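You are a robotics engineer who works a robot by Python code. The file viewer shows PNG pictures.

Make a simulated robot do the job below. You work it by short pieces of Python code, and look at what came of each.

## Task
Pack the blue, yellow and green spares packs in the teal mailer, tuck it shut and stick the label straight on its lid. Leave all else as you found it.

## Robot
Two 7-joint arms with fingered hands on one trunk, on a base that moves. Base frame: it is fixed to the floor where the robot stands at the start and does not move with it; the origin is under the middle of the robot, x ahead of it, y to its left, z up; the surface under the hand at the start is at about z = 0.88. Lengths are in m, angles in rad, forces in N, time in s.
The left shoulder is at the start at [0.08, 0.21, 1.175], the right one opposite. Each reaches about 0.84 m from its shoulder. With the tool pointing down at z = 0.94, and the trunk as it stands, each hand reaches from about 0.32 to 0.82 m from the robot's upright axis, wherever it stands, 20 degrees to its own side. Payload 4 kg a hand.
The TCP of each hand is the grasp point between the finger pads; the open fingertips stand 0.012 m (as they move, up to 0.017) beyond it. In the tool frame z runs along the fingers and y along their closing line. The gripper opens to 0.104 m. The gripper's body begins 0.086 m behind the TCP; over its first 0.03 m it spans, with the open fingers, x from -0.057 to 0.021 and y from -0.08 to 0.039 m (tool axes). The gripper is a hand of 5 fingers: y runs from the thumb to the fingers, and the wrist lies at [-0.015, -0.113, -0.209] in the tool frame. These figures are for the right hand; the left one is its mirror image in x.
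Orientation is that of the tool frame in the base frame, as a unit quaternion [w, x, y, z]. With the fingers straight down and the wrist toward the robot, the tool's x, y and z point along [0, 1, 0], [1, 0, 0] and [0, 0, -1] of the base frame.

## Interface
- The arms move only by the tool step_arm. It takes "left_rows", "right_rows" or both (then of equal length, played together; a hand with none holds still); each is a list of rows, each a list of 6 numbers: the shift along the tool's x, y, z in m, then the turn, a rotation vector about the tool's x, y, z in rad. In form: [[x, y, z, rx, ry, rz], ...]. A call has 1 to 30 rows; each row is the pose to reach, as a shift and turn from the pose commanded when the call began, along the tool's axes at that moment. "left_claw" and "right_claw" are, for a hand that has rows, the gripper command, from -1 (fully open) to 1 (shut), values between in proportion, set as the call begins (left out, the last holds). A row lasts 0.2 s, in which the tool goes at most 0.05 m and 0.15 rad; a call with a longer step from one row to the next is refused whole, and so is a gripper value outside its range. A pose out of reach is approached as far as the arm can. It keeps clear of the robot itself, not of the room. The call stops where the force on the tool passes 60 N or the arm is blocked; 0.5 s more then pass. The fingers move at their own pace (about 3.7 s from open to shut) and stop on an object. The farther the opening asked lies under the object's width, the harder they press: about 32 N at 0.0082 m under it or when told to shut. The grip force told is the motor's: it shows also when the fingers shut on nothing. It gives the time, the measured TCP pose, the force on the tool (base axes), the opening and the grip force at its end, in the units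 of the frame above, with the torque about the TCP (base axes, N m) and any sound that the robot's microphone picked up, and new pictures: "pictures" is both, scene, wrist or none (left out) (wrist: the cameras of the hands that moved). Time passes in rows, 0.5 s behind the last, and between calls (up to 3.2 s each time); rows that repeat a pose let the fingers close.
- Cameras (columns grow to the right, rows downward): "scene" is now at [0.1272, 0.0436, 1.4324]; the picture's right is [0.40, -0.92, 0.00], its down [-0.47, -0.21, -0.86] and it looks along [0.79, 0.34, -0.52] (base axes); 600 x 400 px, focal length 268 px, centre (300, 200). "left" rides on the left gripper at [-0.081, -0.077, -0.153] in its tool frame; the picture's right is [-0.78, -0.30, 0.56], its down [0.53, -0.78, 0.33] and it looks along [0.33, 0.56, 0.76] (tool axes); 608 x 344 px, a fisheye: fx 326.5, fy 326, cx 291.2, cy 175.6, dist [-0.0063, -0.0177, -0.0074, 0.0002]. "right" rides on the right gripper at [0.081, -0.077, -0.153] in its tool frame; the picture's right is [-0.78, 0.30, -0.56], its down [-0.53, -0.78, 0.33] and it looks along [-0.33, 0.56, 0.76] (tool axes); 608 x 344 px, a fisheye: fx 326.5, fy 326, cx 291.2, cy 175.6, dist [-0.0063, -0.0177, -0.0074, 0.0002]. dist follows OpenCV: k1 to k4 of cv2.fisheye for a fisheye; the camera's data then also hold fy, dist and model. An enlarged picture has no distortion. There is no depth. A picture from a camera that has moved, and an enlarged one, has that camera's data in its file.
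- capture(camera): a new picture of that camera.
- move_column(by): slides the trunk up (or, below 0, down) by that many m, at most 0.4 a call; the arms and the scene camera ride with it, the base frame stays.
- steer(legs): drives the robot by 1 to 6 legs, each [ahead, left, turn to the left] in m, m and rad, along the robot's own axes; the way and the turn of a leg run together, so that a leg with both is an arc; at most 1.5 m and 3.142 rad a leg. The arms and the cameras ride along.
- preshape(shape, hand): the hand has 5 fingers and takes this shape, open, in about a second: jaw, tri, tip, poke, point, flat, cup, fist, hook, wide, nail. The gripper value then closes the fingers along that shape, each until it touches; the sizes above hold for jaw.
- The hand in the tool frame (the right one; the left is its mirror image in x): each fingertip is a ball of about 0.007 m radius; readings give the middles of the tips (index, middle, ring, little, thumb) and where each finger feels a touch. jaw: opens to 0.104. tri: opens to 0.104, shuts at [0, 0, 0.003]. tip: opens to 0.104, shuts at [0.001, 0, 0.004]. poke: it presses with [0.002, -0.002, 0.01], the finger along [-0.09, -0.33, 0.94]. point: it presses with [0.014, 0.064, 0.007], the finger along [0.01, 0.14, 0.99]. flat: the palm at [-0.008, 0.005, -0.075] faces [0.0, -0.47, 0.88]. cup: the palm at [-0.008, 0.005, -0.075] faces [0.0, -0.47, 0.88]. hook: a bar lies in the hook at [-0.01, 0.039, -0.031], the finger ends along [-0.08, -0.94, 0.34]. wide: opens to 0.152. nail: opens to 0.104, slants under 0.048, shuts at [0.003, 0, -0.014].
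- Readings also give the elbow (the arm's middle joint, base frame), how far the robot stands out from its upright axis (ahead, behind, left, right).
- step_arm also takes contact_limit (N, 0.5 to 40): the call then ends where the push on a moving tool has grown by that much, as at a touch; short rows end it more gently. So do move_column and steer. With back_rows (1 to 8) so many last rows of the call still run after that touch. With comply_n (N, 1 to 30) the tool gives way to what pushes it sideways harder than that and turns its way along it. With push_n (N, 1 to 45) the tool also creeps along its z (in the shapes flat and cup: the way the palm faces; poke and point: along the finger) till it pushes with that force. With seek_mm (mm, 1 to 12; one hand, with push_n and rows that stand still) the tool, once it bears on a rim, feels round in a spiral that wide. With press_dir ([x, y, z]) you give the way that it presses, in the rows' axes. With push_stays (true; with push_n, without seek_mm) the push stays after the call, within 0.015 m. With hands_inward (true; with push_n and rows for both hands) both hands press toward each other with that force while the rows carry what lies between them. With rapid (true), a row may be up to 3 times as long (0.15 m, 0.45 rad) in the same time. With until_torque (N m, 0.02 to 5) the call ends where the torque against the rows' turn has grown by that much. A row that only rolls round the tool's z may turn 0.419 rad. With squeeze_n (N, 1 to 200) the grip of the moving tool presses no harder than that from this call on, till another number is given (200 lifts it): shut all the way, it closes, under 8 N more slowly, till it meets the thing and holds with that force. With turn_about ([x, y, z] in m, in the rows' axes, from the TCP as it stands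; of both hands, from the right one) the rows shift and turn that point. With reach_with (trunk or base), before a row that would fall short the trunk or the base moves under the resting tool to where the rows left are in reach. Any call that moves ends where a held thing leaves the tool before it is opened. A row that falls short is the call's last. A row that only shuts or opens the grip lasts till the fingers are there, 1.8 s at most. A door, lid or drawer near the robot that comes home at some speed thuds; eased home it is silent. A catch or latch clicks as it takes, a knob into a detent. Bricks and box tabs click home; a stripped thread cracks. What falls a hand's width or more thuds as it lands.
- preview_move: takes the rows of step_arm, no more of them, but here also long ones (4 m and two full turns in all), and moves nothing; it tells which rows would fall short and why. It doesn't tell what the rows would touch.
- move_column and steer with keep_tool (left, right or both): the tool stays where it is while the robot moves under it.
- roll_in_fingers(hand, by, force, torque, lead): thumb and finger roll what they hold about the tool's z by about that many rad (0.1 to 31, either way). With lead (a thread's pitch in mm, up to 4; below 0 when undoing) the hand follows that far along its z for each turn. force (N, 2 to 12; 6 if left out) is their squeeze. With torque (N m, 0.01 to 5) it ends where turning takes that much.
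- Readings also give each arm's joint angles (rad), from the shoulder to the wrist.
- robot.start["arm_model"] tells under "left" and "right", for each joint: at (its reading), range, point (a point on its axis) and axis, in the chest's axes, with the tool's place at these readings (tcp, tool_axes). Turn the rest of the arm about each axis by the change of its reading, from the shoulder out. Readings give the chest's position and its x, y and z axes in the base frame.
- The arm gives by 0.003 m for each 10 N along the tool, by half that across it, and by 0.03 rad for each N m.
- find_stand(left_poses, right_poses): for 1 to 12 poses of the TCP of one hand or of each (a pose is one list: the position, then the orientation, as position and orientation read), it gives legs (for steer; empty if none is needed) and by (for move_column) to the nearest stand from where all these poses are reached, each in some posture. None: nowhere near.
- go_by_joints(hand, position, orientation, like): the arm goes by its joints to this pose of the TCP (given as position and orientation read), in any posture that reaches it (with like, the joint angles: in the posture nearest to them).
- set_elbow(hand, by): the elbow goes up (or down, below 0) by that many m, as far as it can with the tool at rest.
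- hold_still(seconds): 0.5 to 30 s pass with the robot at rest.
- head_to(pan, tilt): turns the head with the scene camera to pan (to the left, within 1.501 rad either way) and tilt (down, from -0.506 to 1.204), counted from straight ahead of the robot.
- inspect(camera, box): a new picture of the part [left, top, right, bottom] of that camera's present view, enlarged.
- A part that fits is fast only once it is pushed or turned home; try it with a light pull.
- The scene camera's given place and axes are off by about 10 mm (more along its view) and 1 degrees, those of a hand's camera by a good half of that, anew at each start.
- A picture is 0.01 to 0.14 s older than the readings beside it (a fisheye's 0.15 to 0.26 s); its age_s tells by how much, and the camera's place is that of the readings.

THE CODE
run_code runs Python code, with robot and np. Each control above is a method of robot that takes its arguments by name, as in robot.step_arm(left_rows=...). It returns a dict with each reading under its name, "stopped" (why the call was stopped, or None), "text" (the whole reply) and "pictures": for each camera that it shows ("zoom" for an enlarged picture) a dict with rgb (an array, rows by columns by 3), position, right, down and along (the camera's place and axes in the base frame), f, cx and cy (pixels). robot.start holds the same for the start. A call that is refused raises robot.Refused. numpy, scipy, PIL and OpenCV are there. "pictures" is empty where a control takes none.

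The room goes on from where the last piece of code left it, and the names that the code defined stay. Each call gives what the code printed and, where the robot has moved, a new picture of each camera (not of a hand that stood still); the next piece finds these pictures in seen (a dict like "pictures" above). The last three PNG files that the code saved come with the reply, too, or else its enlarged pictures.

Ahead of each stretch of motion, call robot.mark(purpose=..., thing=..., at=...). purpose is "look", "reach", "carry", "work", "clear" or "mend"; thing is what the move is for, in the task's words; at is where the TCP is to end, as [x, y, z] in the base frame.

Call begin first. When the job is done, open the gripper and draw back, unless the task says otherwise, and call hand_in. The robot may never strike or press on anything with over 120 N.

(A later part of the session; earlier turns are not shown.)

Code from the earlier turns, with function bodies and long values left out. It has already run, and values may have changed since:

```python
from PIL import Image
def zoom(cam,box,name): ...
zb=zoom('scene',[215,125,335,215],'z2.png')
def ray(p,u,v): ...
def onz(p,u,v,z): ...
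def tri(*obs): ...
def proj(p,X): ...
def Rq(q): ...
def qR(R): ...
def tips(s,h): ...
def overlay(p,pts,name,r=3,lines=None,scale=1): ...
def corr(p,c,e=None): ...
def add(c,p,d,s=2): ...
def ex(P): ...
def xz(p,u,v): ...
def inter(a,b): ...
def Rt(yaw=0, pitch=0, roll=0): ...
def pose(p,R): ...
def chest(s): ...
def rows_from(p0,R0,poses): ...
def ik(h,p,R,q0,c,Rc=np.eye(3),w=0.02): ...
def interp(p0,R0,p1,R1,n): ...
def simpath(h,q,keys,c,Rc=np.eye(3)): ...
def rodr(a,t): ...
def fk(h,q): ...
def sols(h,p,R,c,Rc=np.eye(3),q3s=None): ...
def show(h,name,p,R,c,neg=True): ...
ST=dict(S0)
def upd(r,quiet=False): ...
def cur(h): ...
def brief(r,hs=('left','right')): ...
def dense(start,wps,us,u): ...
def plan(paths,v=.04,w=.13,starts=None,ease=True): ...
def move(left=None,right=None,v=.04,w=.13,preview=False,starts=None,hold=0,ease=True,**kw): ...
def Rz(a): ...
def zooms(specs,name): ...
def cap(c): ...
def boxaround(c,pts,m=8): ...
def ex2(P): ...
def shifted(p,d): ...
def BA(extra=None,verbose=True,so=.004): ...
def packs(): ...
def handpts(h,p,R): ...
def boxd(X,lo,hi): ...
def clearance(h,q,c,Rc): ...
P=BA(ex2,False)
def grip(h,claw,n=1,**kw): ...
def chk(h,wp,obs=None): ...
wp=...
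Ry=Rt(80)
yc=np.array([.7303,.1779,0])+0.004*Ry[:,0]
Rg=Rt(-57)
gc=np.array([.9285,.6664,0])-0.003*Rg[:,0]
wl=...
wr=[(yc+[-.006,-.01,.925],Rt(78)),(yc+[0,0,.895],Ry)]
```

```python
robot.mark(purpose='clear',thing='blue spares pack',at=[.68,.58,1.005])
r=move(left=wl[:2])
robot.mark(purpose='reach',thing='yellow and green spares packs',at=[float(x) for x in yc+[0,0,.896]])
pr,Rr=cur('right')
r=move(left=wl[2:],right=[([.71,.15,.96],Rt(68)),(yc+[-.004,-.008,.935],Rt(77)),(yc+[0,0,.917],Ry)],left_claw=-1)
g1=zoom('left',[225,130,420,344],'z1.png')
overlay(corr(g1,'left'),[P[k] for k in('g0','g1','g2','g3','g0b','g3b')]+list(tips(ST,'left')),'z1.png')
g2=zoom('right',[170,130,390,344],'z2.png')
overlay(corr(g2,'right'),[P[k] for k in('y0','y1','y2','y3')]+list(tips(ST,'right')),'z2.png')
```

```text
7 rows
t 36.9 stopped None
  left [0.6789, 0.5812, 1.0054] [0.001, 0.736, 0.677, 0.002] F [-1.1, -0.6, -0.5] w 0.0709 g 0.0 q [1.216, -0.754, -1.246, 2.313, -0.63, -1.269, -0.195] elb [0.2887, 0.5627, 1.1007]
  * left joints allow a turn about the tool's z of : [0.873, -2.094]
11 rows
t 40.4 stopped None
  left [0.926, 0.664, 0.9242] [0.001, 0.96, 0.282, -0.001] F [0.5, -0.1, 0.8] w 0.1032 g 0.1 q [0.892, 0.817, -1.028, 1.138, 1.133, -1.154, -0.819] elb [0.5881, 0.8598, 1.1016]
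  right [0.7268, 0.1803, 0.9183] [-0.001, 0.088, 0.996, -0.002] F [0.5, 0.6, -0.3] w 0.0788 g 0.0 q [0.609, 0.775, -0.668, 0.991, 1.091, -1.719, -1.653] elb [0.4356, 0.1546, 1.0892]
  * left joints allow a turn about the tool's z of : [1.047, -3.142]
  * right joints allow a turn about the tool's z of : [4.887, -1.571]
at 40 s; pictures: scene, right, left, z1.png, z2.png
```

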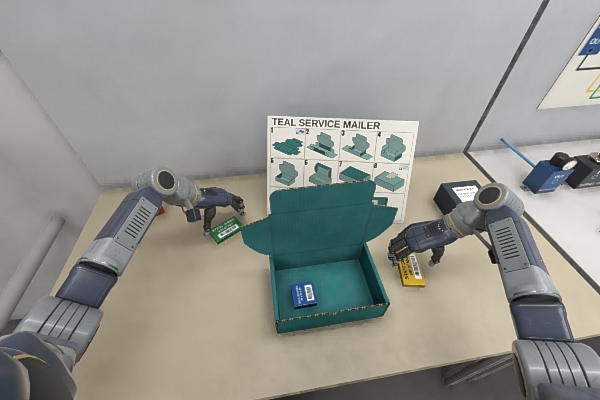

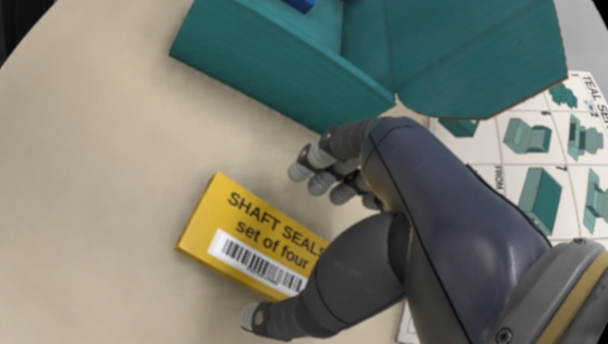

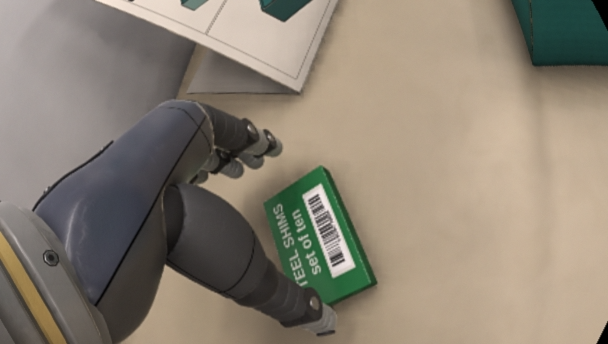

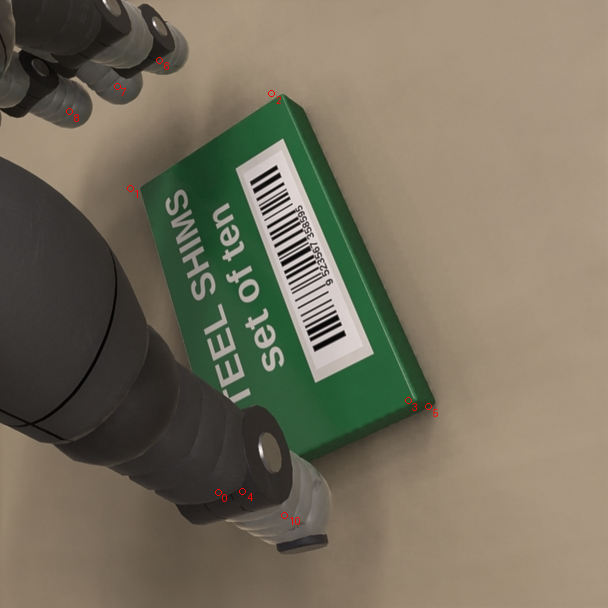

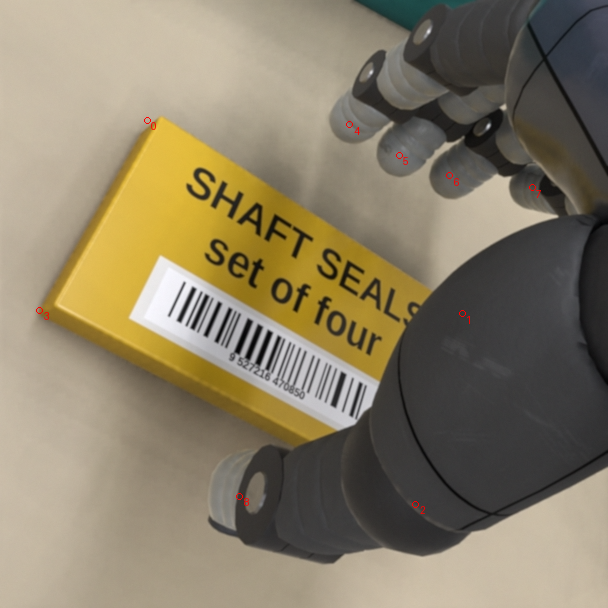

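```python
add('left',g1,dict(g1=(139,189),g2=(283,94),g3=(415,403),g3b=(437,409)),4)
add('right',g2,dict(y0=(160,117),y3=(55,304)),4)
P=BA(ex2,False);packs();print(P['FRb'],P['FLb'])
yc=np.mean([P['y%d'%i] for i in range(4)],0)*[1,1,0]+0.003*Ry[:,0]
gc=np.mean([P['g%d'%i] for i in range(4)],0)*[1,1,0]-0.003*Rg[:,0]
r=move(left=[(gc+[0,0,.8935],Rg)],right=[(yc+[0,0,.8955],Ry)],v=.006,contact_limit=3,ease=False)
```

```text
scene [ 0.0004  0.0187  0.0059 -0.0009 -0.0044 -0.0029]
left [ 0.0015  0.0043 -0.0048 -0.0082 -0.0029 -0.0054]
right [ 0.0036 -0.0031  0.0013  0.0026  0.0037 -0.0032]
odo [-0.0015  0.0003 -0.0011] rms 0.5901856229573459 [('right', 'y0', array([ 2.9, -2.1])), ('right', 'y3', array([ 1.3, -2.2])), ('right', 'y0', array([-1.6,  0.4])), ('right', 'y3', array([-1.8,  0.5]))]
b [1.0711 0.7628 0.9013] 0.054811019277866406 -15.571533786961236 0.05517295381567731 -105.31872906320254
g [0.9267 0.667  0.8969] 0.08829491442045566 -57.43628320773695 0.053886575061741916 -147.63194494516452
y [0.7308 0.1786 0.8954] 0.10980120900839281 -10.173986468430595 0.05418656122403285 -100.29159940247654
[0.6185 0.2929 0.8844] [0.6151 0.5415 0.8842]
6 rows
t 42.3 stopped None
  left [0.9235, 0.6641, 0.8928] [0.0, 0.958, 0.287, -0.001] F [1.3, -1.3, 0.4] w 0.1032 g 0.1 q [0.881, 0.773, -1.028, 1.079, 1.122, -1.094, -0.873] elb [0.5845, 0.8524, 1.0928]
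  right [0.7272, 0.1795, 0.8955] [-0.003, 0.088, 0.996, 0.003] F [-0.2, -0.9, -0.5] w 0.0788 g 0.0 q [0.593, 0.766, -0.667, 0.916, 1.086, -1.674, -1.71] elb [0.4362, 0.1595, 1.0881]
  * left joints allow a turn about the tool's z of : [1.047, -2.967]
  * right joints allow a turn about the tool's z of : [4.712, -1.396]
at 42 s; pictures: scene, right, left
```

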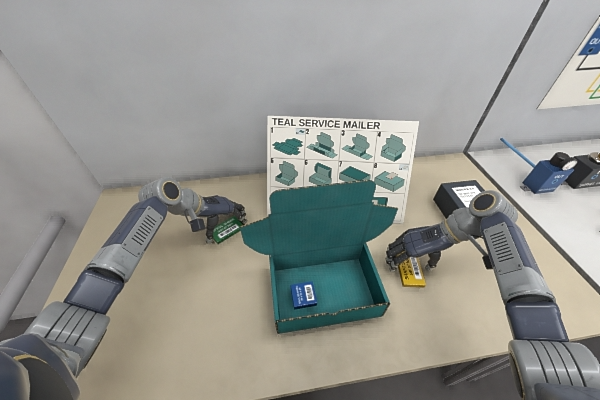

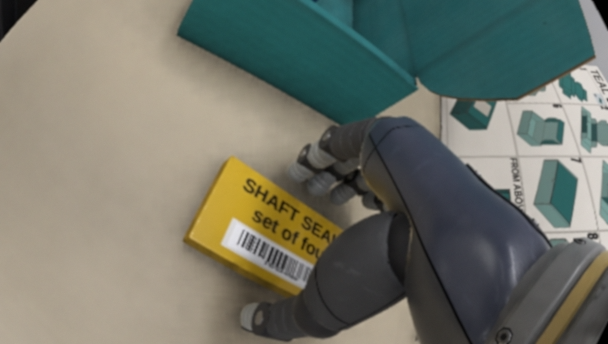

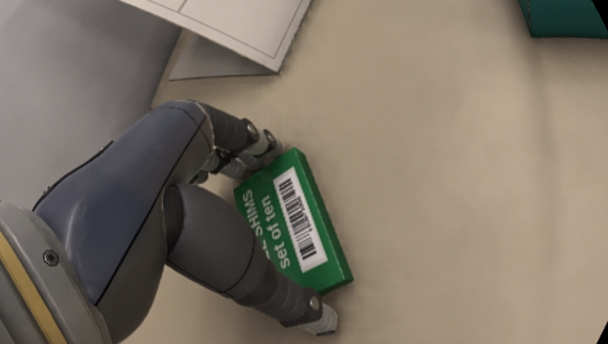

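```python
r=upd(robot.step_arm(left_rows=[[0.]*6],right_rows=[[0,0,.001,0,0,0]],left_claw=1,right_claw=1,squeeze_n=12),True);brief(r)
if ST['left_gripper_width']>.07 and ST['right_gripper_width']>.04:
    wr=[([.715,.18,.93],Rt(79)),([.693,.225,.995],Rt(78)),([.693,.32,1.005],Rt(80)),([.698,.385,.985],Rt(82))]
    wl=[([.918,.668,.915],Rt(-57)),([.86,.68,.955],Rt(-60)),([.78,.70,.99],Rt(-66)),([.705,.67,1.0],Rt(-74))]
    chk('right',wr);chk('left',wl)
    r=move(left=wl,right=wr,preview=True)
```

```text
t 44.2 stopped None
  left [0.9236, 0.6642, 0.8931] [-0.001, 0.958, 0.286, -0.002] F [0.2, -0.1, -0.2] w 0.0927 g 12.0 q [0.88, 0.777, -1.028, 1.077, 1.122, -1.096, -0.871] elb [0.5838, 0.8517, 1.0942]
  right [0.7283, 0.1789, 0.8946] [-0.003, 0.088, 0.996, 0.003] F [-0.4, -0.1, -0.4] w 0.0487 g 11.8 q [0.593, 0.768, -0.667, 0.911, 1.086, -1.67, -1.716] elb [0.4339, 0.1581, 1.0883]
  * left_touch : [[-0.0053, 0.0441, 0.0001], [0.0112, 0.044, 0.0047], [0.0269, 0.0434, 0.0001], None, [-0.0003, -0.0456, 0.0004]]
  * right_touch : [[0.0057, 0.025, 0.0038], [-0.0108, 0.0249, 0.0036], [-0.0275, 0.0241, 0.0011], None, [0.0015, -0.0295, 0.0038]]
  * left joints allow a turn about the tool's z of : [1.047, -2.967]
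  * right joints allow a turn about the tool's z of : [4.712, -1.396]
[(0.004, 5), (-0.001, 1), (0.007, 5), (0.012, 5), (0.012, 5), (0.013, 5), (0.012, 5), (0.01, 5), (0.009, 5)]
[(0.07, 9), (0.077, 9), (0.091, 4), (0.067, 4), (0.051, 4), (0.035, 0), (0.029, 0), (0.025, 1), (0.019, 1)]
10 rows: every row is in reach
left fingertips at the last pose, as now bent (base frame): [[0.714, 0.62, 0.994], [0.729, 0.627, 0.995], [0.745, 0.631, 0.999], [0.76, 0.637, 1.014], [0.69, 0.721, 0.995]]
right fingertips at the last pose, as now bent (base frame): [[0.694, 0.415, 0.979], [0.711, 0.413, 0.98], [0.728, 0.41, 0.983], [0.744, 0.421, 0.996], [0.69, 0.35, 0.981]]
at 44 s; pictures: scene, right, left
```

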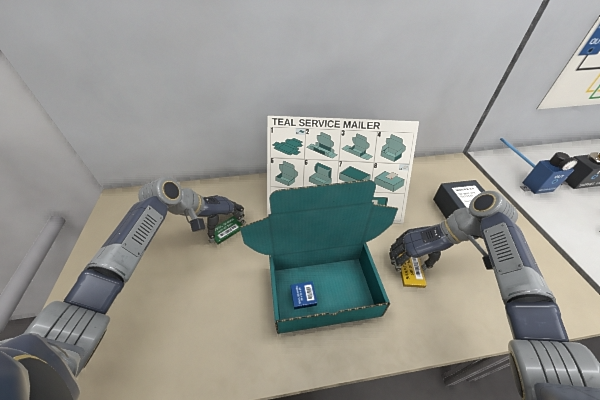

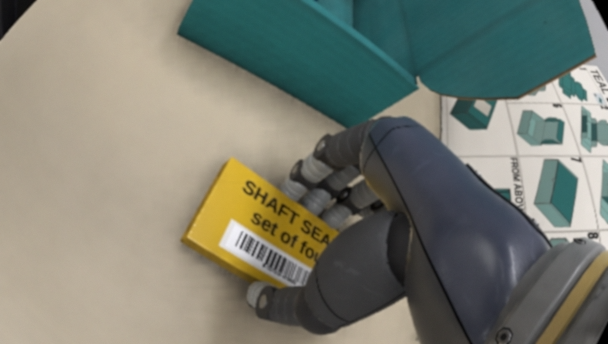

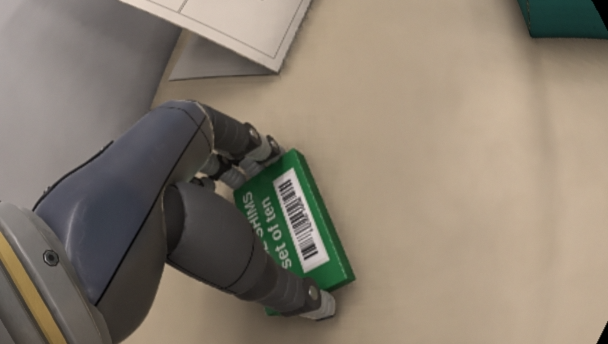

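```python
wr=[([.712,.175,.93],Rt(79)),([.69,.22,.995],Rt(81)),([.692,.32,1.005],Rt(86)),([.698,.385,.985],Rt(90))]
wl=[([.918,.668,.915],Rt(-57)),([.86,.69,.955],Rt(-60)),([.78,.71,.99],Rt(-66)),([.70,.68,1.0],Rt(-74))]
robot.mark(purpose='carry',thing='yellow spares pack',at=[.70,.385,.897])
r=move(left=wl,right=wr,v=.032);print(ST['left_fingertips'])
```

```text
12 rows
t 47.7 stopped None
  left [0.7013, 0.6833, 0.9983] [0.0, 0.99, 0.139, 0.004] F [1.0, -0.4, -0.6] w 0.0927 g 11.6 q [1.63, 0.459, -1.3, 2.026, 1.091, -1.731, -0.909] elb [0.4354, 0.85, 1.0458]
  right [0.6962, 0.3848, 0.9823] [0.001, -0.001, 1.0, -0.002] F [-0.3, 0.4, 0.3] w 0.0479 g 11.6 q [0.429, 0.686, -0.885, 1.496, 1.171, -1.693, -1.155] elb [0.4466, 0.1881, 1.0769]
  * left_touch : [[-0.0064, 0.044, -0.0001], [0.011, 0.044, 0.0029], [0.0278, 0.0439, 0.0008], None, [-0.0003, -0.046, 0.0]]
  * right_touch : [[0.0067, 0.0248, 0.0041], [-0.011, 0.0259, 0.0039], [-0.0284, 0.0245, 0.0004], None, [0.0005, -0.0299, 0.0026]]
  * left joints allow a turn about the tool's z of : [3.142, -2.793]
  * right joints allow a turn about the tool's z of : [2.443, -2.269]
[[-0.0063, 0.0507, 0.0055], [0.0109, 0.0498, 0.0034], [0.0276, 0.0497, 0.0014], [0.0428, 0.0481, -0.0149], [-0.0004, -0.0523, 0.0035]]
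at 48 s; pictures: scene, right, left
```

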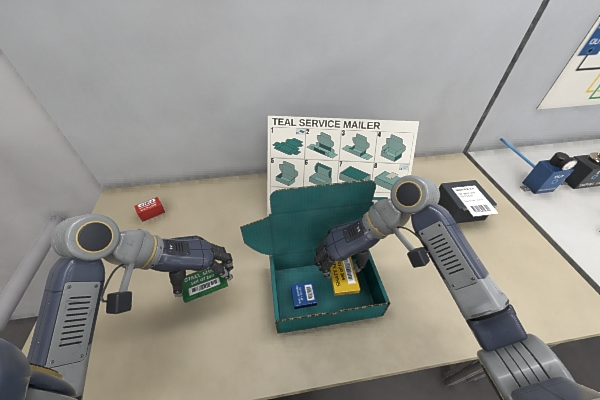

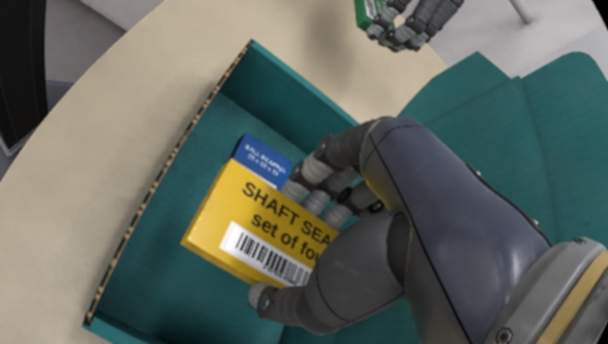

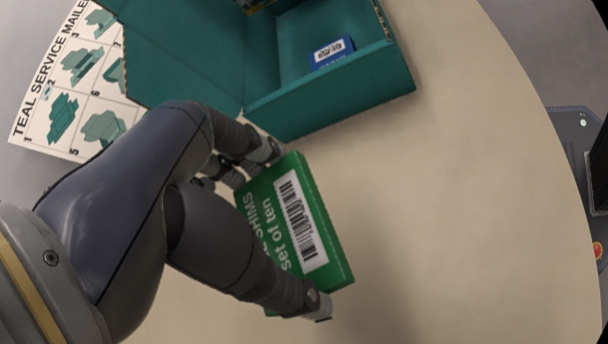

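```python
r=move(right=[([.701,.384,.893],Rt(91))],v=.01,contact_limit=3,ease=False)
if ST['right_position'][2]<.902:
    robot.mark(purpose='clear',thing='yellow spares pack',at=[.66,.22,1.06])
    r=grip('right',-0.3)
```

```text
9 rows
t 52.1 stopped stopped in row 9 (right hand): the force on the tool changed by as much as was asked; the commanded pose now lies on the row's line, as far along as the tool got
  right [0.702, 0.3844, 0.8962] [0.004, -0.009, 1.0, 0.0] F [-0.5, 0.9, 1.5] w 0.0485 g 12.2 q [0.436, 0.588, -0.949, 1.311, 1.1, -1.532, -1.368] elb [0.4258, 0.2014, 1.058]
  * left_touch : [[-0.0055, 0.0426, 0.0018], [0.0105, 0.0427, 0.0048], [0.0273, 0.0424, -0.0004], None, [-0.0003, -0.0472, -0.0002]]
  * right_touch : [[0.0057, 0.0248, 0.0043], [-0.0115, 0.0247, 0.0039], [-0.0274, 0.0235, -0.0003], None, [-0.0005, -0.0298, 0.0027]]
  * right joints allow a turn about the tool's z of : [2.967, -2.094]
  * stopped in row 9 (right hand) : the force on the tool changed by as much as was asked; the commanded pose now lies on the row's line, as far along as the tool got
t 53.6 stopped None
  right [0.7008, 0.3836, 0.8959] [0.004, -0.009, 1.0, -0.001] F [-0.4, -0.9, 0.5] w 0.0674 g 0.1 q [0.438, 0.588, -0.949, 1.311, 1.098, -1.532, -1.368] elb [0.4258, 0.2014, 1.058]
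  * left_mean force : [0.09, 0.18, -0.63]
  * left_touch : [[-0.0041, 0.0434, 0.0017], [0.0117, 0.0432, 0.0045], [0.0273, 0.0428, 0.0004], None, [0.0002, -0.0465, -0.0001]]
  * right_mean force : [-0.02, 0.02, 0.61]
  * right_touch : [None, [-0.0105, 0.0597, -0.0049], None, None, None]
  * right joints allow a turn about the tool's z of : [2.967, -2.094]
[[0.0059, 0.0408, 0.0032], [-0.0105, 0.0398, 0.0041], [-0.0278, 0.0407, 0.0005], [-0.0428, 0.0418, -0.0111], [0.0002, -0.0419, 0.003]]
at 54 s; pictures: scene, right
```

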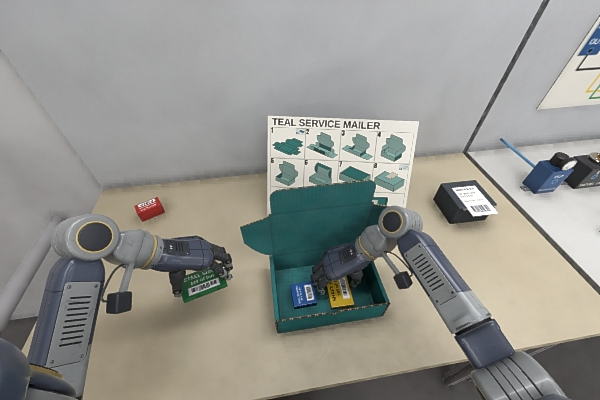

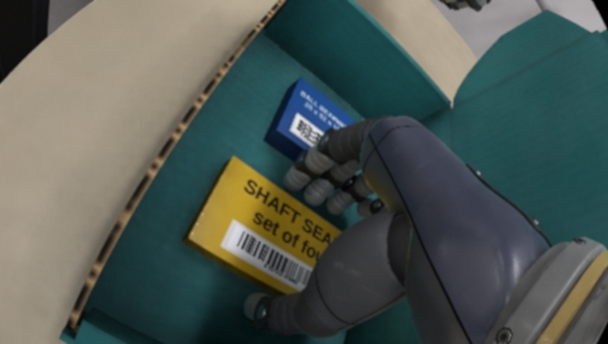

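```python
wr=[([.696,.381,.99],Rt(89)),([.675,.27,1.06],Rt(60,5)),([.70,.20,1.14],Rt(25,15))]
wl=[([.695,.65,1.0],Rt(-79)),([.693,.55,1.0],Rt(-86)),([.698,.425,.985],Rt(-89))]
chk('right',wr);chk('left',wl)
r=move(left=wl,right=wr,preview=True)
if 'short' not in r['text']:
    robot.mark(purpose='carry',thing='green spares pack',at=[.698,.425,.913])
    r=move(left=wl,right=wr,v=.035)
```

```text
[(0.011, 7), (0.013, 7), (0.016, 5), (0.019, 5), (0.022, 5), (0.022, 1), (0.02, 1), (0.019, 1), (0.027, 1), (0.042, 1), (0.047, 0), (0.052, 0), (0.056, 0)]
[(0.017, 1), (0.012, 5), (0.015, 5), (0.016, 5), (0.017, 5), (0.016, 5), (0.014, 5), (0.013, 8)]
13 rows: every row is in reach
left fingertips at the last pose, as now bent (base frame): [[0.694, 0.373, 0.981], [0.71, 0.376, 0.981], [0.726, 0.376, 0.985], [0.742, 0.376, 1.001], [0.697, 0.476, 0.983]]
right fingertips at the last pose, as now bent (base frame): [[0.736, 0.222, 1.146], [0.743, 0.207, 1.146], [0.749, 0.191, 1.149], [0.752, 0.177, 1.161], [0.665, 0.183, 1.125]]
14 rows
t 57.8 stopped None
  left [0.6987, 0.4235, 0.9859] [0.003, 1.0, 0.01, -0.001] F [0.4, -0.8, -0.5] w 0.0927 g 12.1 q [0.552, 0.661, -1.197, 1.742, 0.939, -1.342, -0.44] elb [0.5945, 0.7904, 1.07]
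  right [0.7024, 0.2003, 1.1388] [0.067, 0.532, 0.837, 0.109] F [-0.1, 0.2, 0.2] w 0.0675 g 0.1 q [0.831, 0.67, -0.506, 1.918, 1.052, -1.681, -0.433] elb [0.3881, 0.1588, 1.0683]
  * left_touch : [[-0.0065, 0.0427, 0.0024], [0.0106, 0.043, 0.0057], [0.0266, 0.0429, 0.0008], None, [-0.0002, -0.0472, 0.0]]
  * left joints allow a turn about the tool's z of : [2.793, -1.745]
  * right joints allow a turn about the tool's z of : [1.222, -2.967]
at 58 s; pictures: scene, right, left
```

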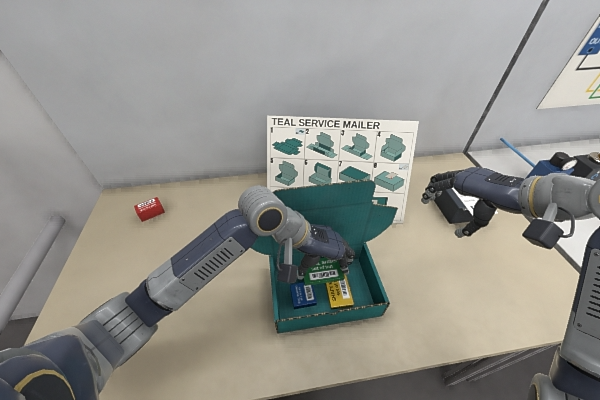

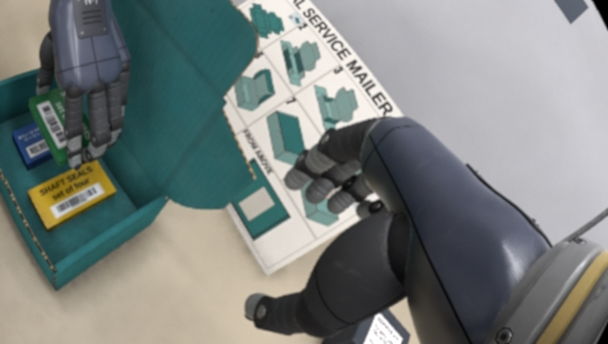

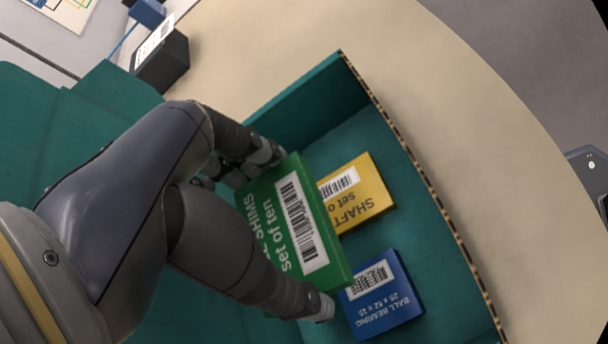

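```python
r=move(left=[([.698,.423,.907],Rt(-89))],v=.01,contact_limit=3,ease=False)
if ST['left_position'][2]<.917:
    robot.mark(purpose='clear',thing='green spares pack',at=[.69,.68,1.02])
    r=grip('left',-1)
```

```text
8 rows
t 61.6 stopped stopped in row 8 (left hand): the force on the tool changed by as much as was asked; the commanded pose now lies on the row's line, as far along as the tool got
  left [0.6967, 0.4238, 0.9124] [-0.003, 1.0, 0.01, -0.002] F [0.0, -0.2, 0.5] w 0.0923 g 11.8 q [0.616, 0.538, -1.297, 1.614, 0.864, -1.201, -0.579] elb [0.5614, 0.789, 1.0519]
  * left_touch : [[-0.0054, 0.0431, 0.0012], [0.0107, 0.0428, 0.0058], [0.0265, 0.0436, 0.0004], None, [-0.0005, -0.0471, -0.0013]]
  * left joints allow a turn about the tool's z of : [2.793, -2.269]
  * stopped in row 8 (left hand) : the force on the tool changed by as much as was asked; the commanded pose now lies on the row's line, as far along as the tool got
t 63.1 stopped None
  left [0.6966, 0.4238, 0.9125] [-0.003, 1.0, 0.01, -0.001] F [-0.5, -0.4, 0.0] w 0.102 g 0.1 q [0.616, 0.536, -1.297, 1.616, 0.862, -1.201, -0.579] elb [0.5614, 0.789, 1.0519]
  * left_mean force : [0.4, -0.08, 0.24]
  * right_mean force : [-0.11, -0.12, -0.03]
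  * left joints allow a turn about the tool's z of : [2.793, -2.269]
[[-0.0063, 0.057, 0.0031], [0.0112, 0.0587, 0.0044], [0.0283, 0.0587, -0.0001], [0.043, 0.0569, -0.0191], [-0.0002, -0.0591, 0.002]]
at 63 s; pictures: scene, left
```

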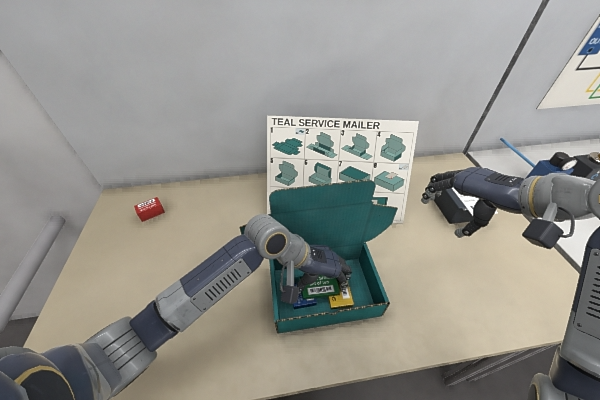

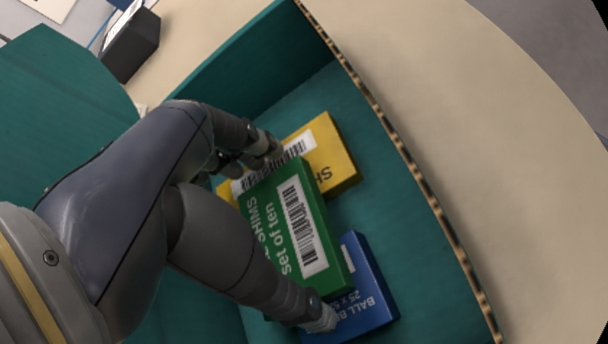

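```python
wl=[([.694,.428,.99],Rt(-89)),([.69,.57,1.01],Rt(-85,8)),([.71,.685,1.005],Rt(-80,20)),([.77,.705,1.0],Rt(-80,25))]
chk('left',wl)
r=move(left=wl,preview=True)
if 'short' not in r['text']:
    robot.mark(purpose='clear',thing='green spares pack',at=[.77,.705,1.0])
    r=move(left=wl)
c1,c2=zooms([('scene',[230,170,410,340]),('right',[0,0,300,300])],'z1.png')
c3=zoom('left',[200,0,520,250],'z2.png')
```

```text
[(0.013, 8), (0.014, 8), (0.018, 5), (0.019, 5), (0.019, 5), (0.02, 5), (0.018, 5), (0.015, 1), (0.026, 1), (0.047, 0), (0.042, 0), (0.042, 0)]
12 rows: every row is in reach
left fingertips at the last pose, as now bent (base frame): [[0.775, 0.651, 1.022], [0.792, 0.653, 1.022], [0.808, 0.656, 1.026], [0.821, 0.669, 1.042], [0.763, 0.756, 0.974]]
12 rows
t 66.6 stopped None
  left [0.7713, 0.7048, 1.0006] [0.218, 0.972, 0.085, 0.021] F [0.5, 0.3, 0.0] w 0.1027 g 0.0 q [1.48, 0.553, -1.026, 1.529, 1.573, -1.646, -1.349] elb [0.4635, 0.867, 1.0549]
  * left joints allow a turn about the tool's z of : [2.094, -2.618]
at 67 s; pictures: scene, left, z1.png, z2.png
```

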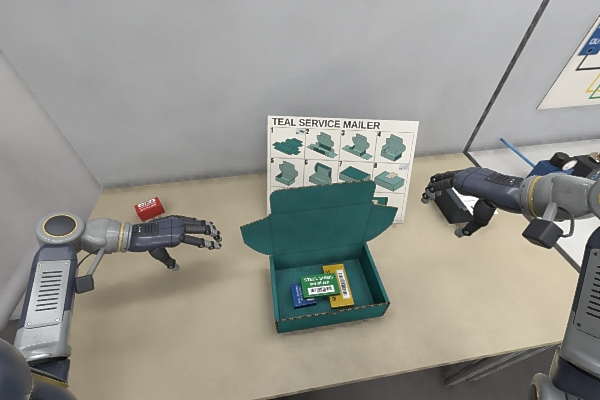

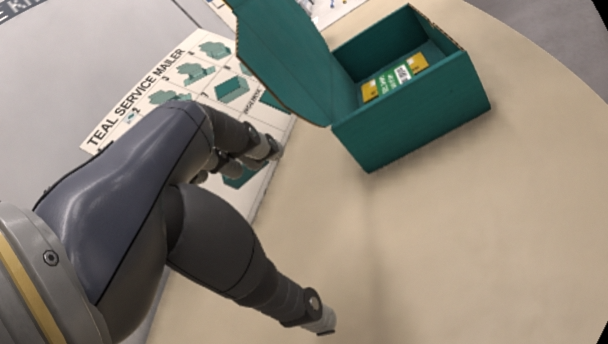

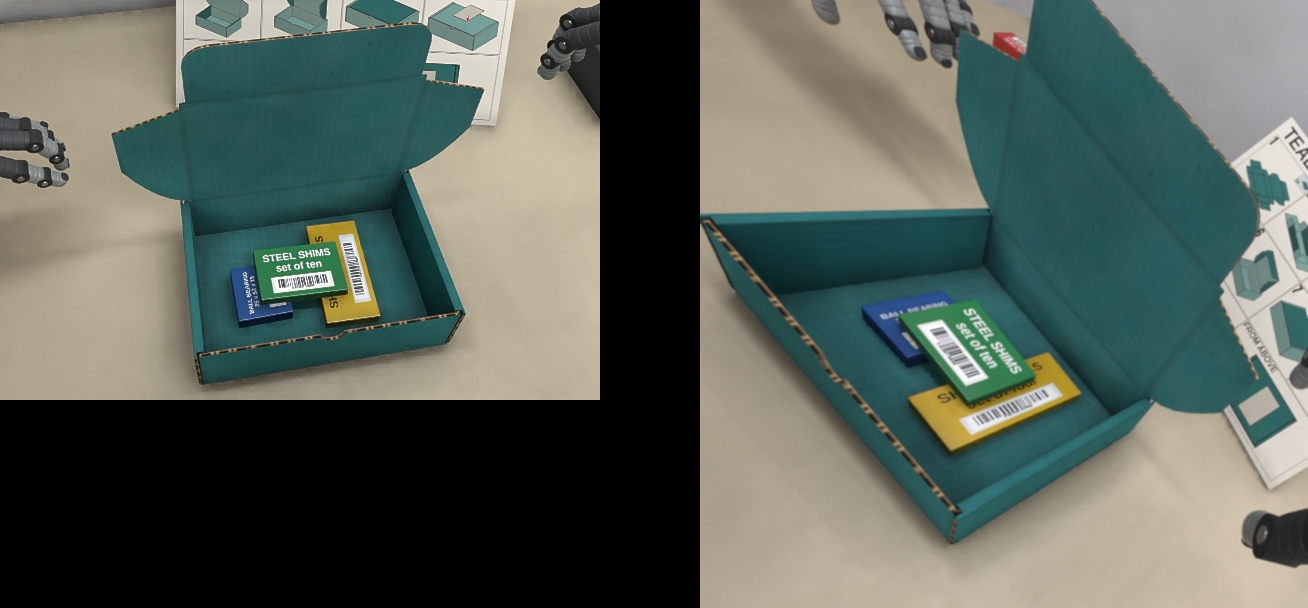

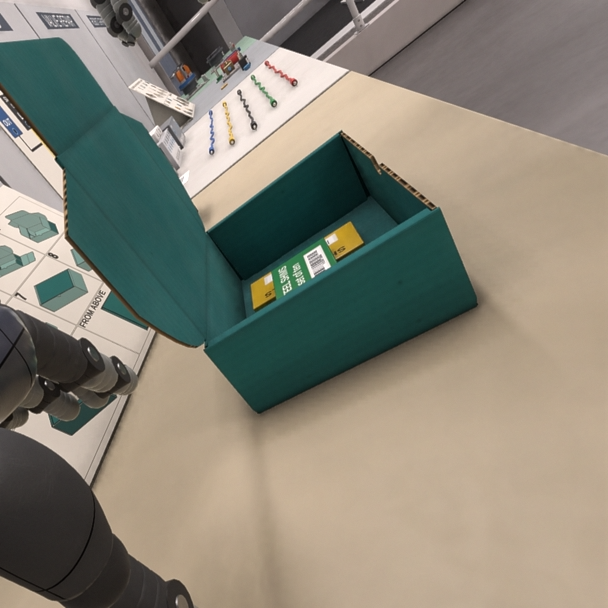

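```python
add('scene',c1,dict(FLb=(200,384),FLt=(194,355),FRb=(449,343),FRt=(465,313),BLt=(181,202),BRt=(411,170),inBR=(391,208),LF=(112,134),LR=(122,171),RF=(484,89),RR=(471,124),CL=(179,104),CR=(428,79)),1.5)
add('right',c2,dict(FRb=(254,544),FRt=(257,516),BRt=(452,401),BRb=(419,425),inBL=(284,266),LF=(261,31),LR=(256,98),RF=(559,380),RR=(519,413),CL=(321,54),CR=(520,296)),2)
add('left',c3,dict(FLb=(477,305),FLt=(440,207),BLt=(204,348),BLb=(258,413),LF=(65,236),LR=(136,317),CL=(56,156)),2)
add('scene',zb,dict(LF=(79,140),LR=(89,213),RF=(539,224),RR=(534,304),CL=(148,115),CR=(447,165)))
def ex3(P): return ex2(P)+[(P['FRb'][2]-.8805)/.001,(P['BLb'][2]-P['FRb'][2])/.001]
P=BA(ex3,False)
for k in P:
    if k[0] not in 'bgy': print(k,P[k])
ZB=corr(zb,'scene')
def onplane(p,u,v,X,n):
    o,d=ray(p,u,v);return o+d*((X-o)@n)/(d@n)
n=np.cross(P['CL']-P['CR'],[0,0,1]);n/=np.linalg.norm(n)
print([onplane(ZB,*uv,P['CL'],n) for uv in [(163,26),(146,45),(153,113),(420,60),(440,162),(170,303),(150,292),(125,270),(444,367),(470,364),(500,345)]])
```

```text
scene [ 0.0007  0.0171  0.007  -0.005  -0.0053 -0.0019]
left [ 0.0014  0.0038 -0.0046 -0.012  -0.0023 -0.004 ]
right [ 0.0041 -0.0048  0.0008 -0.0061  0.0016 -0.006 ]
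odo [-0.0003  0.0003 -0.0015] rms 0.7284109884143408 [('right', 'y0', array([-0.4, -1.6])), ('right', 'y0', array([ 2.9, -2.5])), ('right', 'y3', array([ 1.3, -2.9])), ('right', 'y0', array([-1.8,  0.8])), ('right', 'y3', array([-1.9,  0.6])), ('scene', 'FRb', array([-1.5,  0.2])), ('right', 'BRb', array([4.2, 4.4]))]
BLb [0.7742 0.5436 0.8823]
BLt [0.7748 0.543  0.9568]
BRb [0.7786 0.2952 0.8824]
BRt [0.7782 0.2944 0.9568]
CL [0.774  0.5315 1.111 ]
CR [0.7737 0.3054 1.1114]
FLb [0.6161 0.5418 0.8822]
FLt [0.6157 0.542  0.9565]
FRb [0.619  0.293  0.8823]
FRt [0.6188 0.2927 0.9568]
LF [0.7738 0.5952 1.0811]
LR [0.7734 0.5961 1.0242]
RF [0.7783 0.2427 1.0821]
RR [0.7773 0.2425 1.0253]
inBL [0.7704 0.5339 0.8857]
inBR [0.7755 0.3033 0.8857]
nL [0.6176 0.4284 0.9563]
nR [0.6184 0.4058 0.9558]
[array([0.774 , 0.5102, 1.1772]), array([0.774 , 0.5258, 1.1623]), array([0.774 , 0.5267, 1.1137]), array([0.7737, 0.3234, 1.1791]), array([0.7737, 0.3093, 1.1146]), array([0.774 , 0.5319, 0.9596]), array([0.7741, 0.5494, 0.9652]), array([0.7741, 0.5704, 0.9799]), array([0.7737, 0.3042, 0.961 ]), array([0.7737, 0.2849, 0.9685]), array([0.7736, 0.2637, 0.9893])]
at 67 s; pictures: none, as the robot has not moved
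```

```python
BX=dict(x=.7755,y=.4185,z=.9555,yaw=.8,a=89.5,fl=0,fr=0,ft=0)
LL=.156;HW=.113
def bw(v,B=None):
    B=B or BX;return np.array([B['x'],B['y'],B['z']])+np.array(v,float)@Rz(B['yaw']).T
def en(a):
    a=np.radians(a);return np.array([-np.cos(a),0,np.sin(a)]),np.array([-np.sin(a),0,-np.cos(a)])
EY=np.array([0,1.,0])
def flap(sg,s,w,f,a,off=0,B=None):
    e,n=en(a);f=np.radians(f)
    return bw(e*s+sg*HW*EY+w*(sg*EY*np.cos(f)+n*np.sin(f))+off*(sg*EY*np.sin(f)-n*np.cos(f)),B)
def tuck(y,u,f,a,off=0,B=None):
    e,n=en(a);f=np.radians(f)
    return bw(e*LL+y*EY+u*(e*np.cos(f)+n*np.sin(f))+off*(e*np.sin(f)-n*np.cos(f)),B)
FO=[(.003,0),(.010,.019),(.028,.04),(.069,.064),(.126,.064),(.15,0)]
TO=[(.109,0),(.109,.05),(.103,.062),(.092,.067),(-.092,.067),(-.103,.062),(-.109,.05),(-.109,0)]
def mlines(B=None):
    B=B or BX;a=B['a']
    rim=[[.001,.1245,.001],[-.158,.1245,.001],[-.158,-.1245,.001],[.001,-.1245,.001],[.001,.1245,.001]]
    L=[bw(rim,B),bw(np.array(rim)-[0,0,.0745],B),[flap(sg,s,0,0,a,0,B) for sg,s in((1,0),(1,LL),(-1,LL),(-1,0))],[flap(1,s,w,B['fl'],a,0,B) for s,w in FO],[flap(-1,s,w,B['fr'],a,0,B) for s,w in FO],[tuck(y,u,B['ft'],a,0,B) for y,u in TO]]
    return L
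def look(cams=('scene','left','right'),lines=True):
    out={}
    for i,cn in enumerate(cams):
        c_,b=boxaround(cn,np.vstack(mlines()),12)
        if cn!='scene':
            cx=(b[0]+b[2])/2;w=min(b[2]-b[0],340);b[0]=cx-w/2;b[2]=cx+w/2
        try: p=zoom(cn,[int(x) for x in b],'z%d.png'%(i+1))
        except Exception as e: print(cn,e);continue
        out[cn]=corr(p,cn)
        if lines:
            a=np.array(overlay(out[cn],[],'z%d.png'%(i+1),lines=mlines()))
            Image.fromarray(np.hstack([p['rgb'],a])).save('z%d.png'%(i+1))
    return out
robot.mark(purpose='reach',thing='flaps of the teal mailer',at=[.774,.39,1.157])
r=upd(robot.preshape(shape='point',hand='left'),True);print(r['left_fingertips'])
TL=np.array(r['left_fingertips'][0])
def at_tip(X,R,T): return (np.array(X)-R@T,R)
RL=Rt(-80,25)
wl=[at_tip([.797,.63,1.045],RL,TL),at_tip(flap(1,.103,.05,0,89.5,.022),RL,TL)]
wr=[([.768,.255,1.16],Rt(6,18)),([.7745,.39,1.157],Rt(.5,18))]
r=move(left=wl,right=wr,preview=True)
fold=[(tuck(-.0285,.045,f,90),Rt(.5,18+f*.62)) for f in np.linspace(10,105,8)]
r2=move(right=wr+fold,preview=True)
if 'short' not in r['text']:
    r=move(left=wl,right=wr,v=.03)
V=look()
```

```text
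[[-0.0144, 0.0617, 0.0005], [0.0095, -0.0073, -0.0549], [0.0253, -0.011, -0.057], [0.0379, -0.0106, -0.0617], [-0.0187, 0.0334, -0.0273]]
8 rows: every row is in reach
left fingertips at the last pose, as now bent (base frame): [[0.795, 0.58, 1.058], [0.804, 0.669, 1.08], [0.818, 0.676, 1.08], [0.83, 0.681, 1.085], [0.784, 0.617, 1.071]]
right fingertips at the last pose, as now bent (base frame): [[0.815, 0.395, 1.167], [0.815, 0.378, 1.167], [0.814, 0.361, 1.17], [0.81, 0.346, 1.182], [0.736, 0.389, 1.142]]
17 rows: every row is in reach
right fingertips at the last pose, as now bent (base frame): [[0.742, 0.395, 1.141], [0.742, 0.378, 1.141], [0.738, 0.361, 1.141], [0.726, 0.345, 1.143], [0.731, 0.388, 1.058]]
10 rows
t 71.5 stopped None
  left [0.7996, 0.6394, 1.0334] [0.213, 0.973, 0.086, 0.018] F [0.0, 0.3, -0.5] w 0.0 g 0.1 q [1.276, 0.623, -1.023, 1.588, 1.566, -1.487, -1.15] elb [0.5035, 0.8713, 1.0671]
  right [0.7759, 0.3883, 1.1579] [0.11, 0.695, 0.702, 0.112] F [1.2, -0.4, 0.2] w 0.0675 g 0.0 q [0.187, 0.77, -0.794, 2.009, 0.166, -1.641, 0.532] elb [0.488, 0.217, 1.0911]
  * left joints allow a turn about the tool's z of : [2.269, -2.443]
  * right joints allow a turn about the tool's z of : [0.698, -3.84]
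at 71 s; pictures: scene, right, left, z1.png, z2.png, z3.png
```

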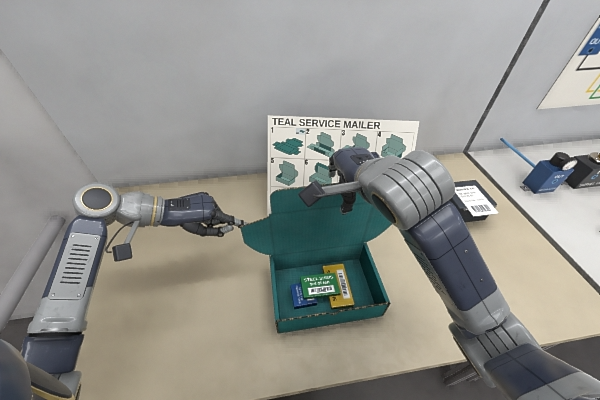

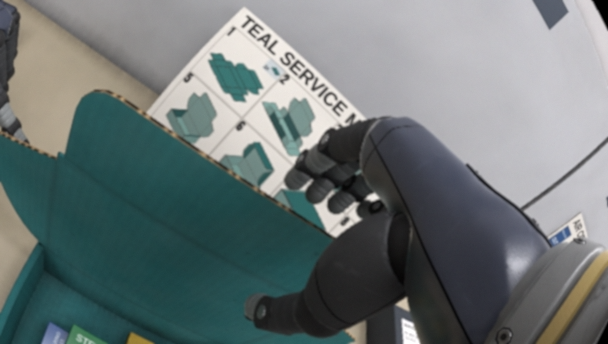

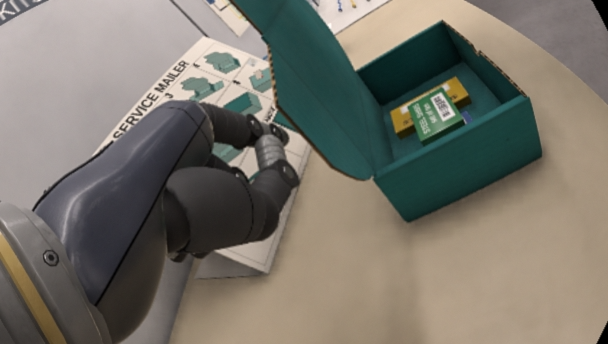

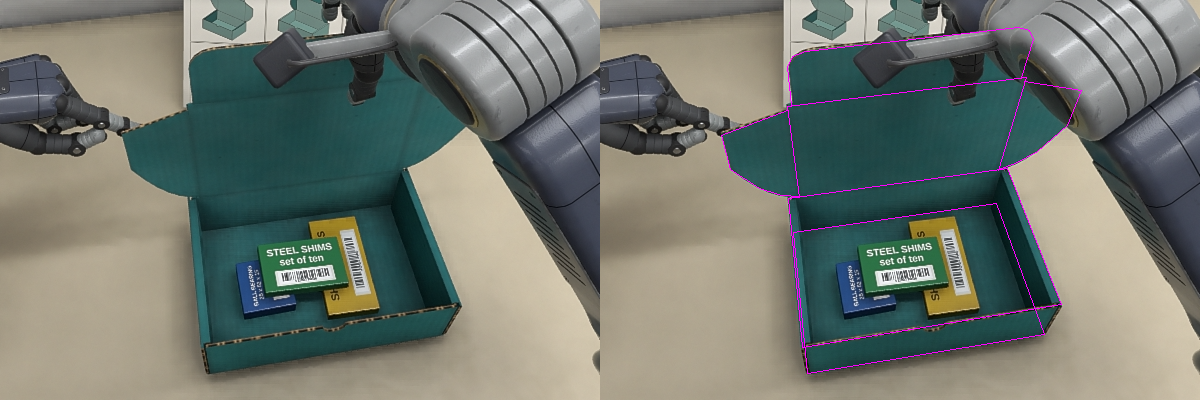

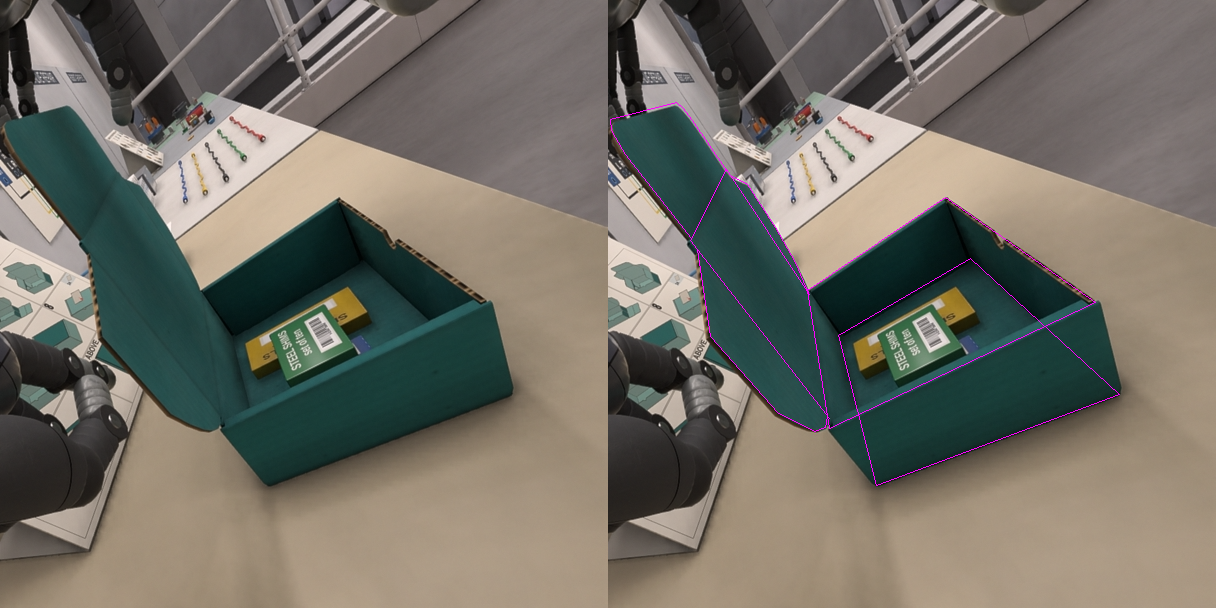

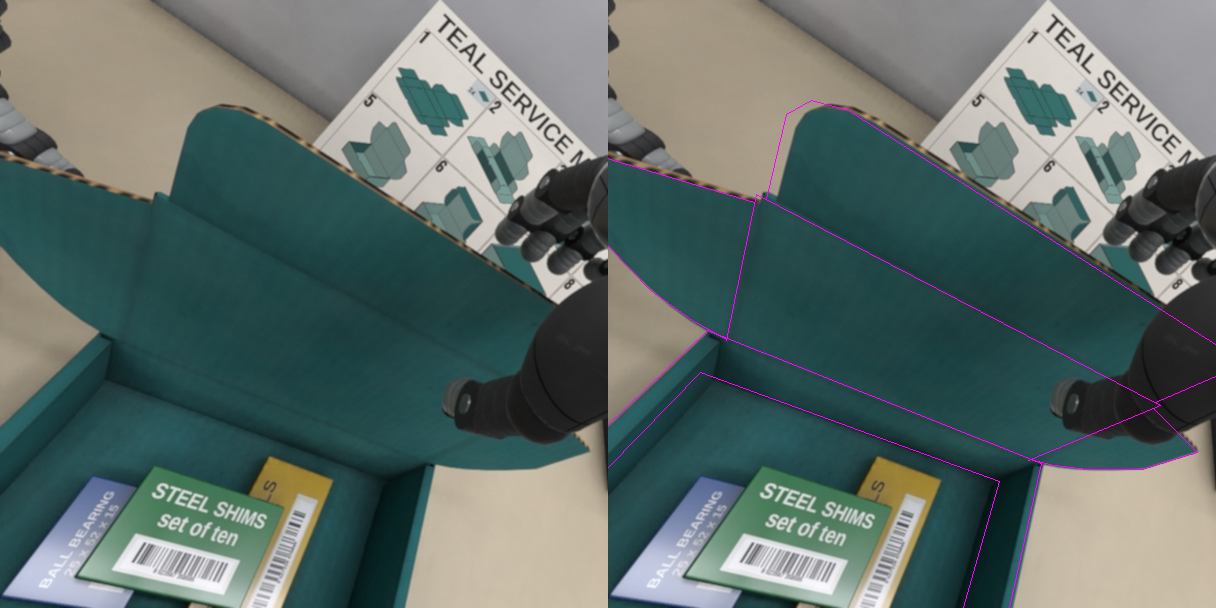

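```python
robot.mark(purpose='work',thing='tuck flap of the teal mailer',at=[float(x) for x in tuck(-.0285,.045,105,90)])
p0,R0=cur('right')
r=upd(robot.step_arm(right_rows=rows_from(p0,R0,[([.775,.389,1.158],Rt(.6,12))]),right_claw=1,squeeze_n=10),True)
if ST['right_finger_force']<5: r=grip('right',1,squeeze_n=10)
else: brief(r,['right'])
PT=np.array([0,0,.0035])
fold=[at_tip(tuck(-.0295,.043,f,89.7),Rt(.6,12+f*.75),PT) for f in np.linspace(10,55,5)]
r=move(right=fold,w=.08)
print(ST['right_wrist_torque'])
BX['ft']=55
V=look()
```

```text
t 72.9 stopped None
  right [0.7735, 0.3888, 1.158] [0.073, 0.7, 0.706, 0.075] F [0.7, 0.1, -0.1] w 0.0332 g 0.2 q [0.141, 0.848, -0.742, 1.943, 0.257, -1.745, 0.536] elb [0.5106, 0.2184, 1.106]
  * left_mean force : [0.01, 0.19, 0.07]
  * right_mean force : [0.15, -0.04, 0.01]
  * right joints allow a turn about the tool's z of : [0.524, -3.665]
[[0.0069, 0.0206, 0.0036], [-0.0106, 0.0205, 0.0036], [-0.0275, 0.0216, 0.0001], [-0.0427, 0.0435, -0.0114], [0.0009, -0.0254, 0.0034]]
11 rows
t 75.7 stopped None
  right [0.7348, 0.3883, 1.1446] [0.321, 0.627, 0.634, 0.319] F [-3.3, 0.2, 9.4] w 0.0001 g 9.5 q [0.515, -0.3, -0.922, 2.206, -0.258, -0.422, -0.01] elb [0.2338, 0.3755, 1.0295]
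  * right_touch : [[0.0071, 0.0037, -0.0149], [-0.0098, -0.0011, 0.0019], [-0.0283, 0.0007, -0.0017], None, [-0.0003, -0.0034, 0.004]]
  * right joints allow a turn about the tool's z of : [0.175, -5.585]
[-0.06, 0.18, -0.03]
at 76 s; pictures: scene, right, z1.png, z2.png, z3.png
```

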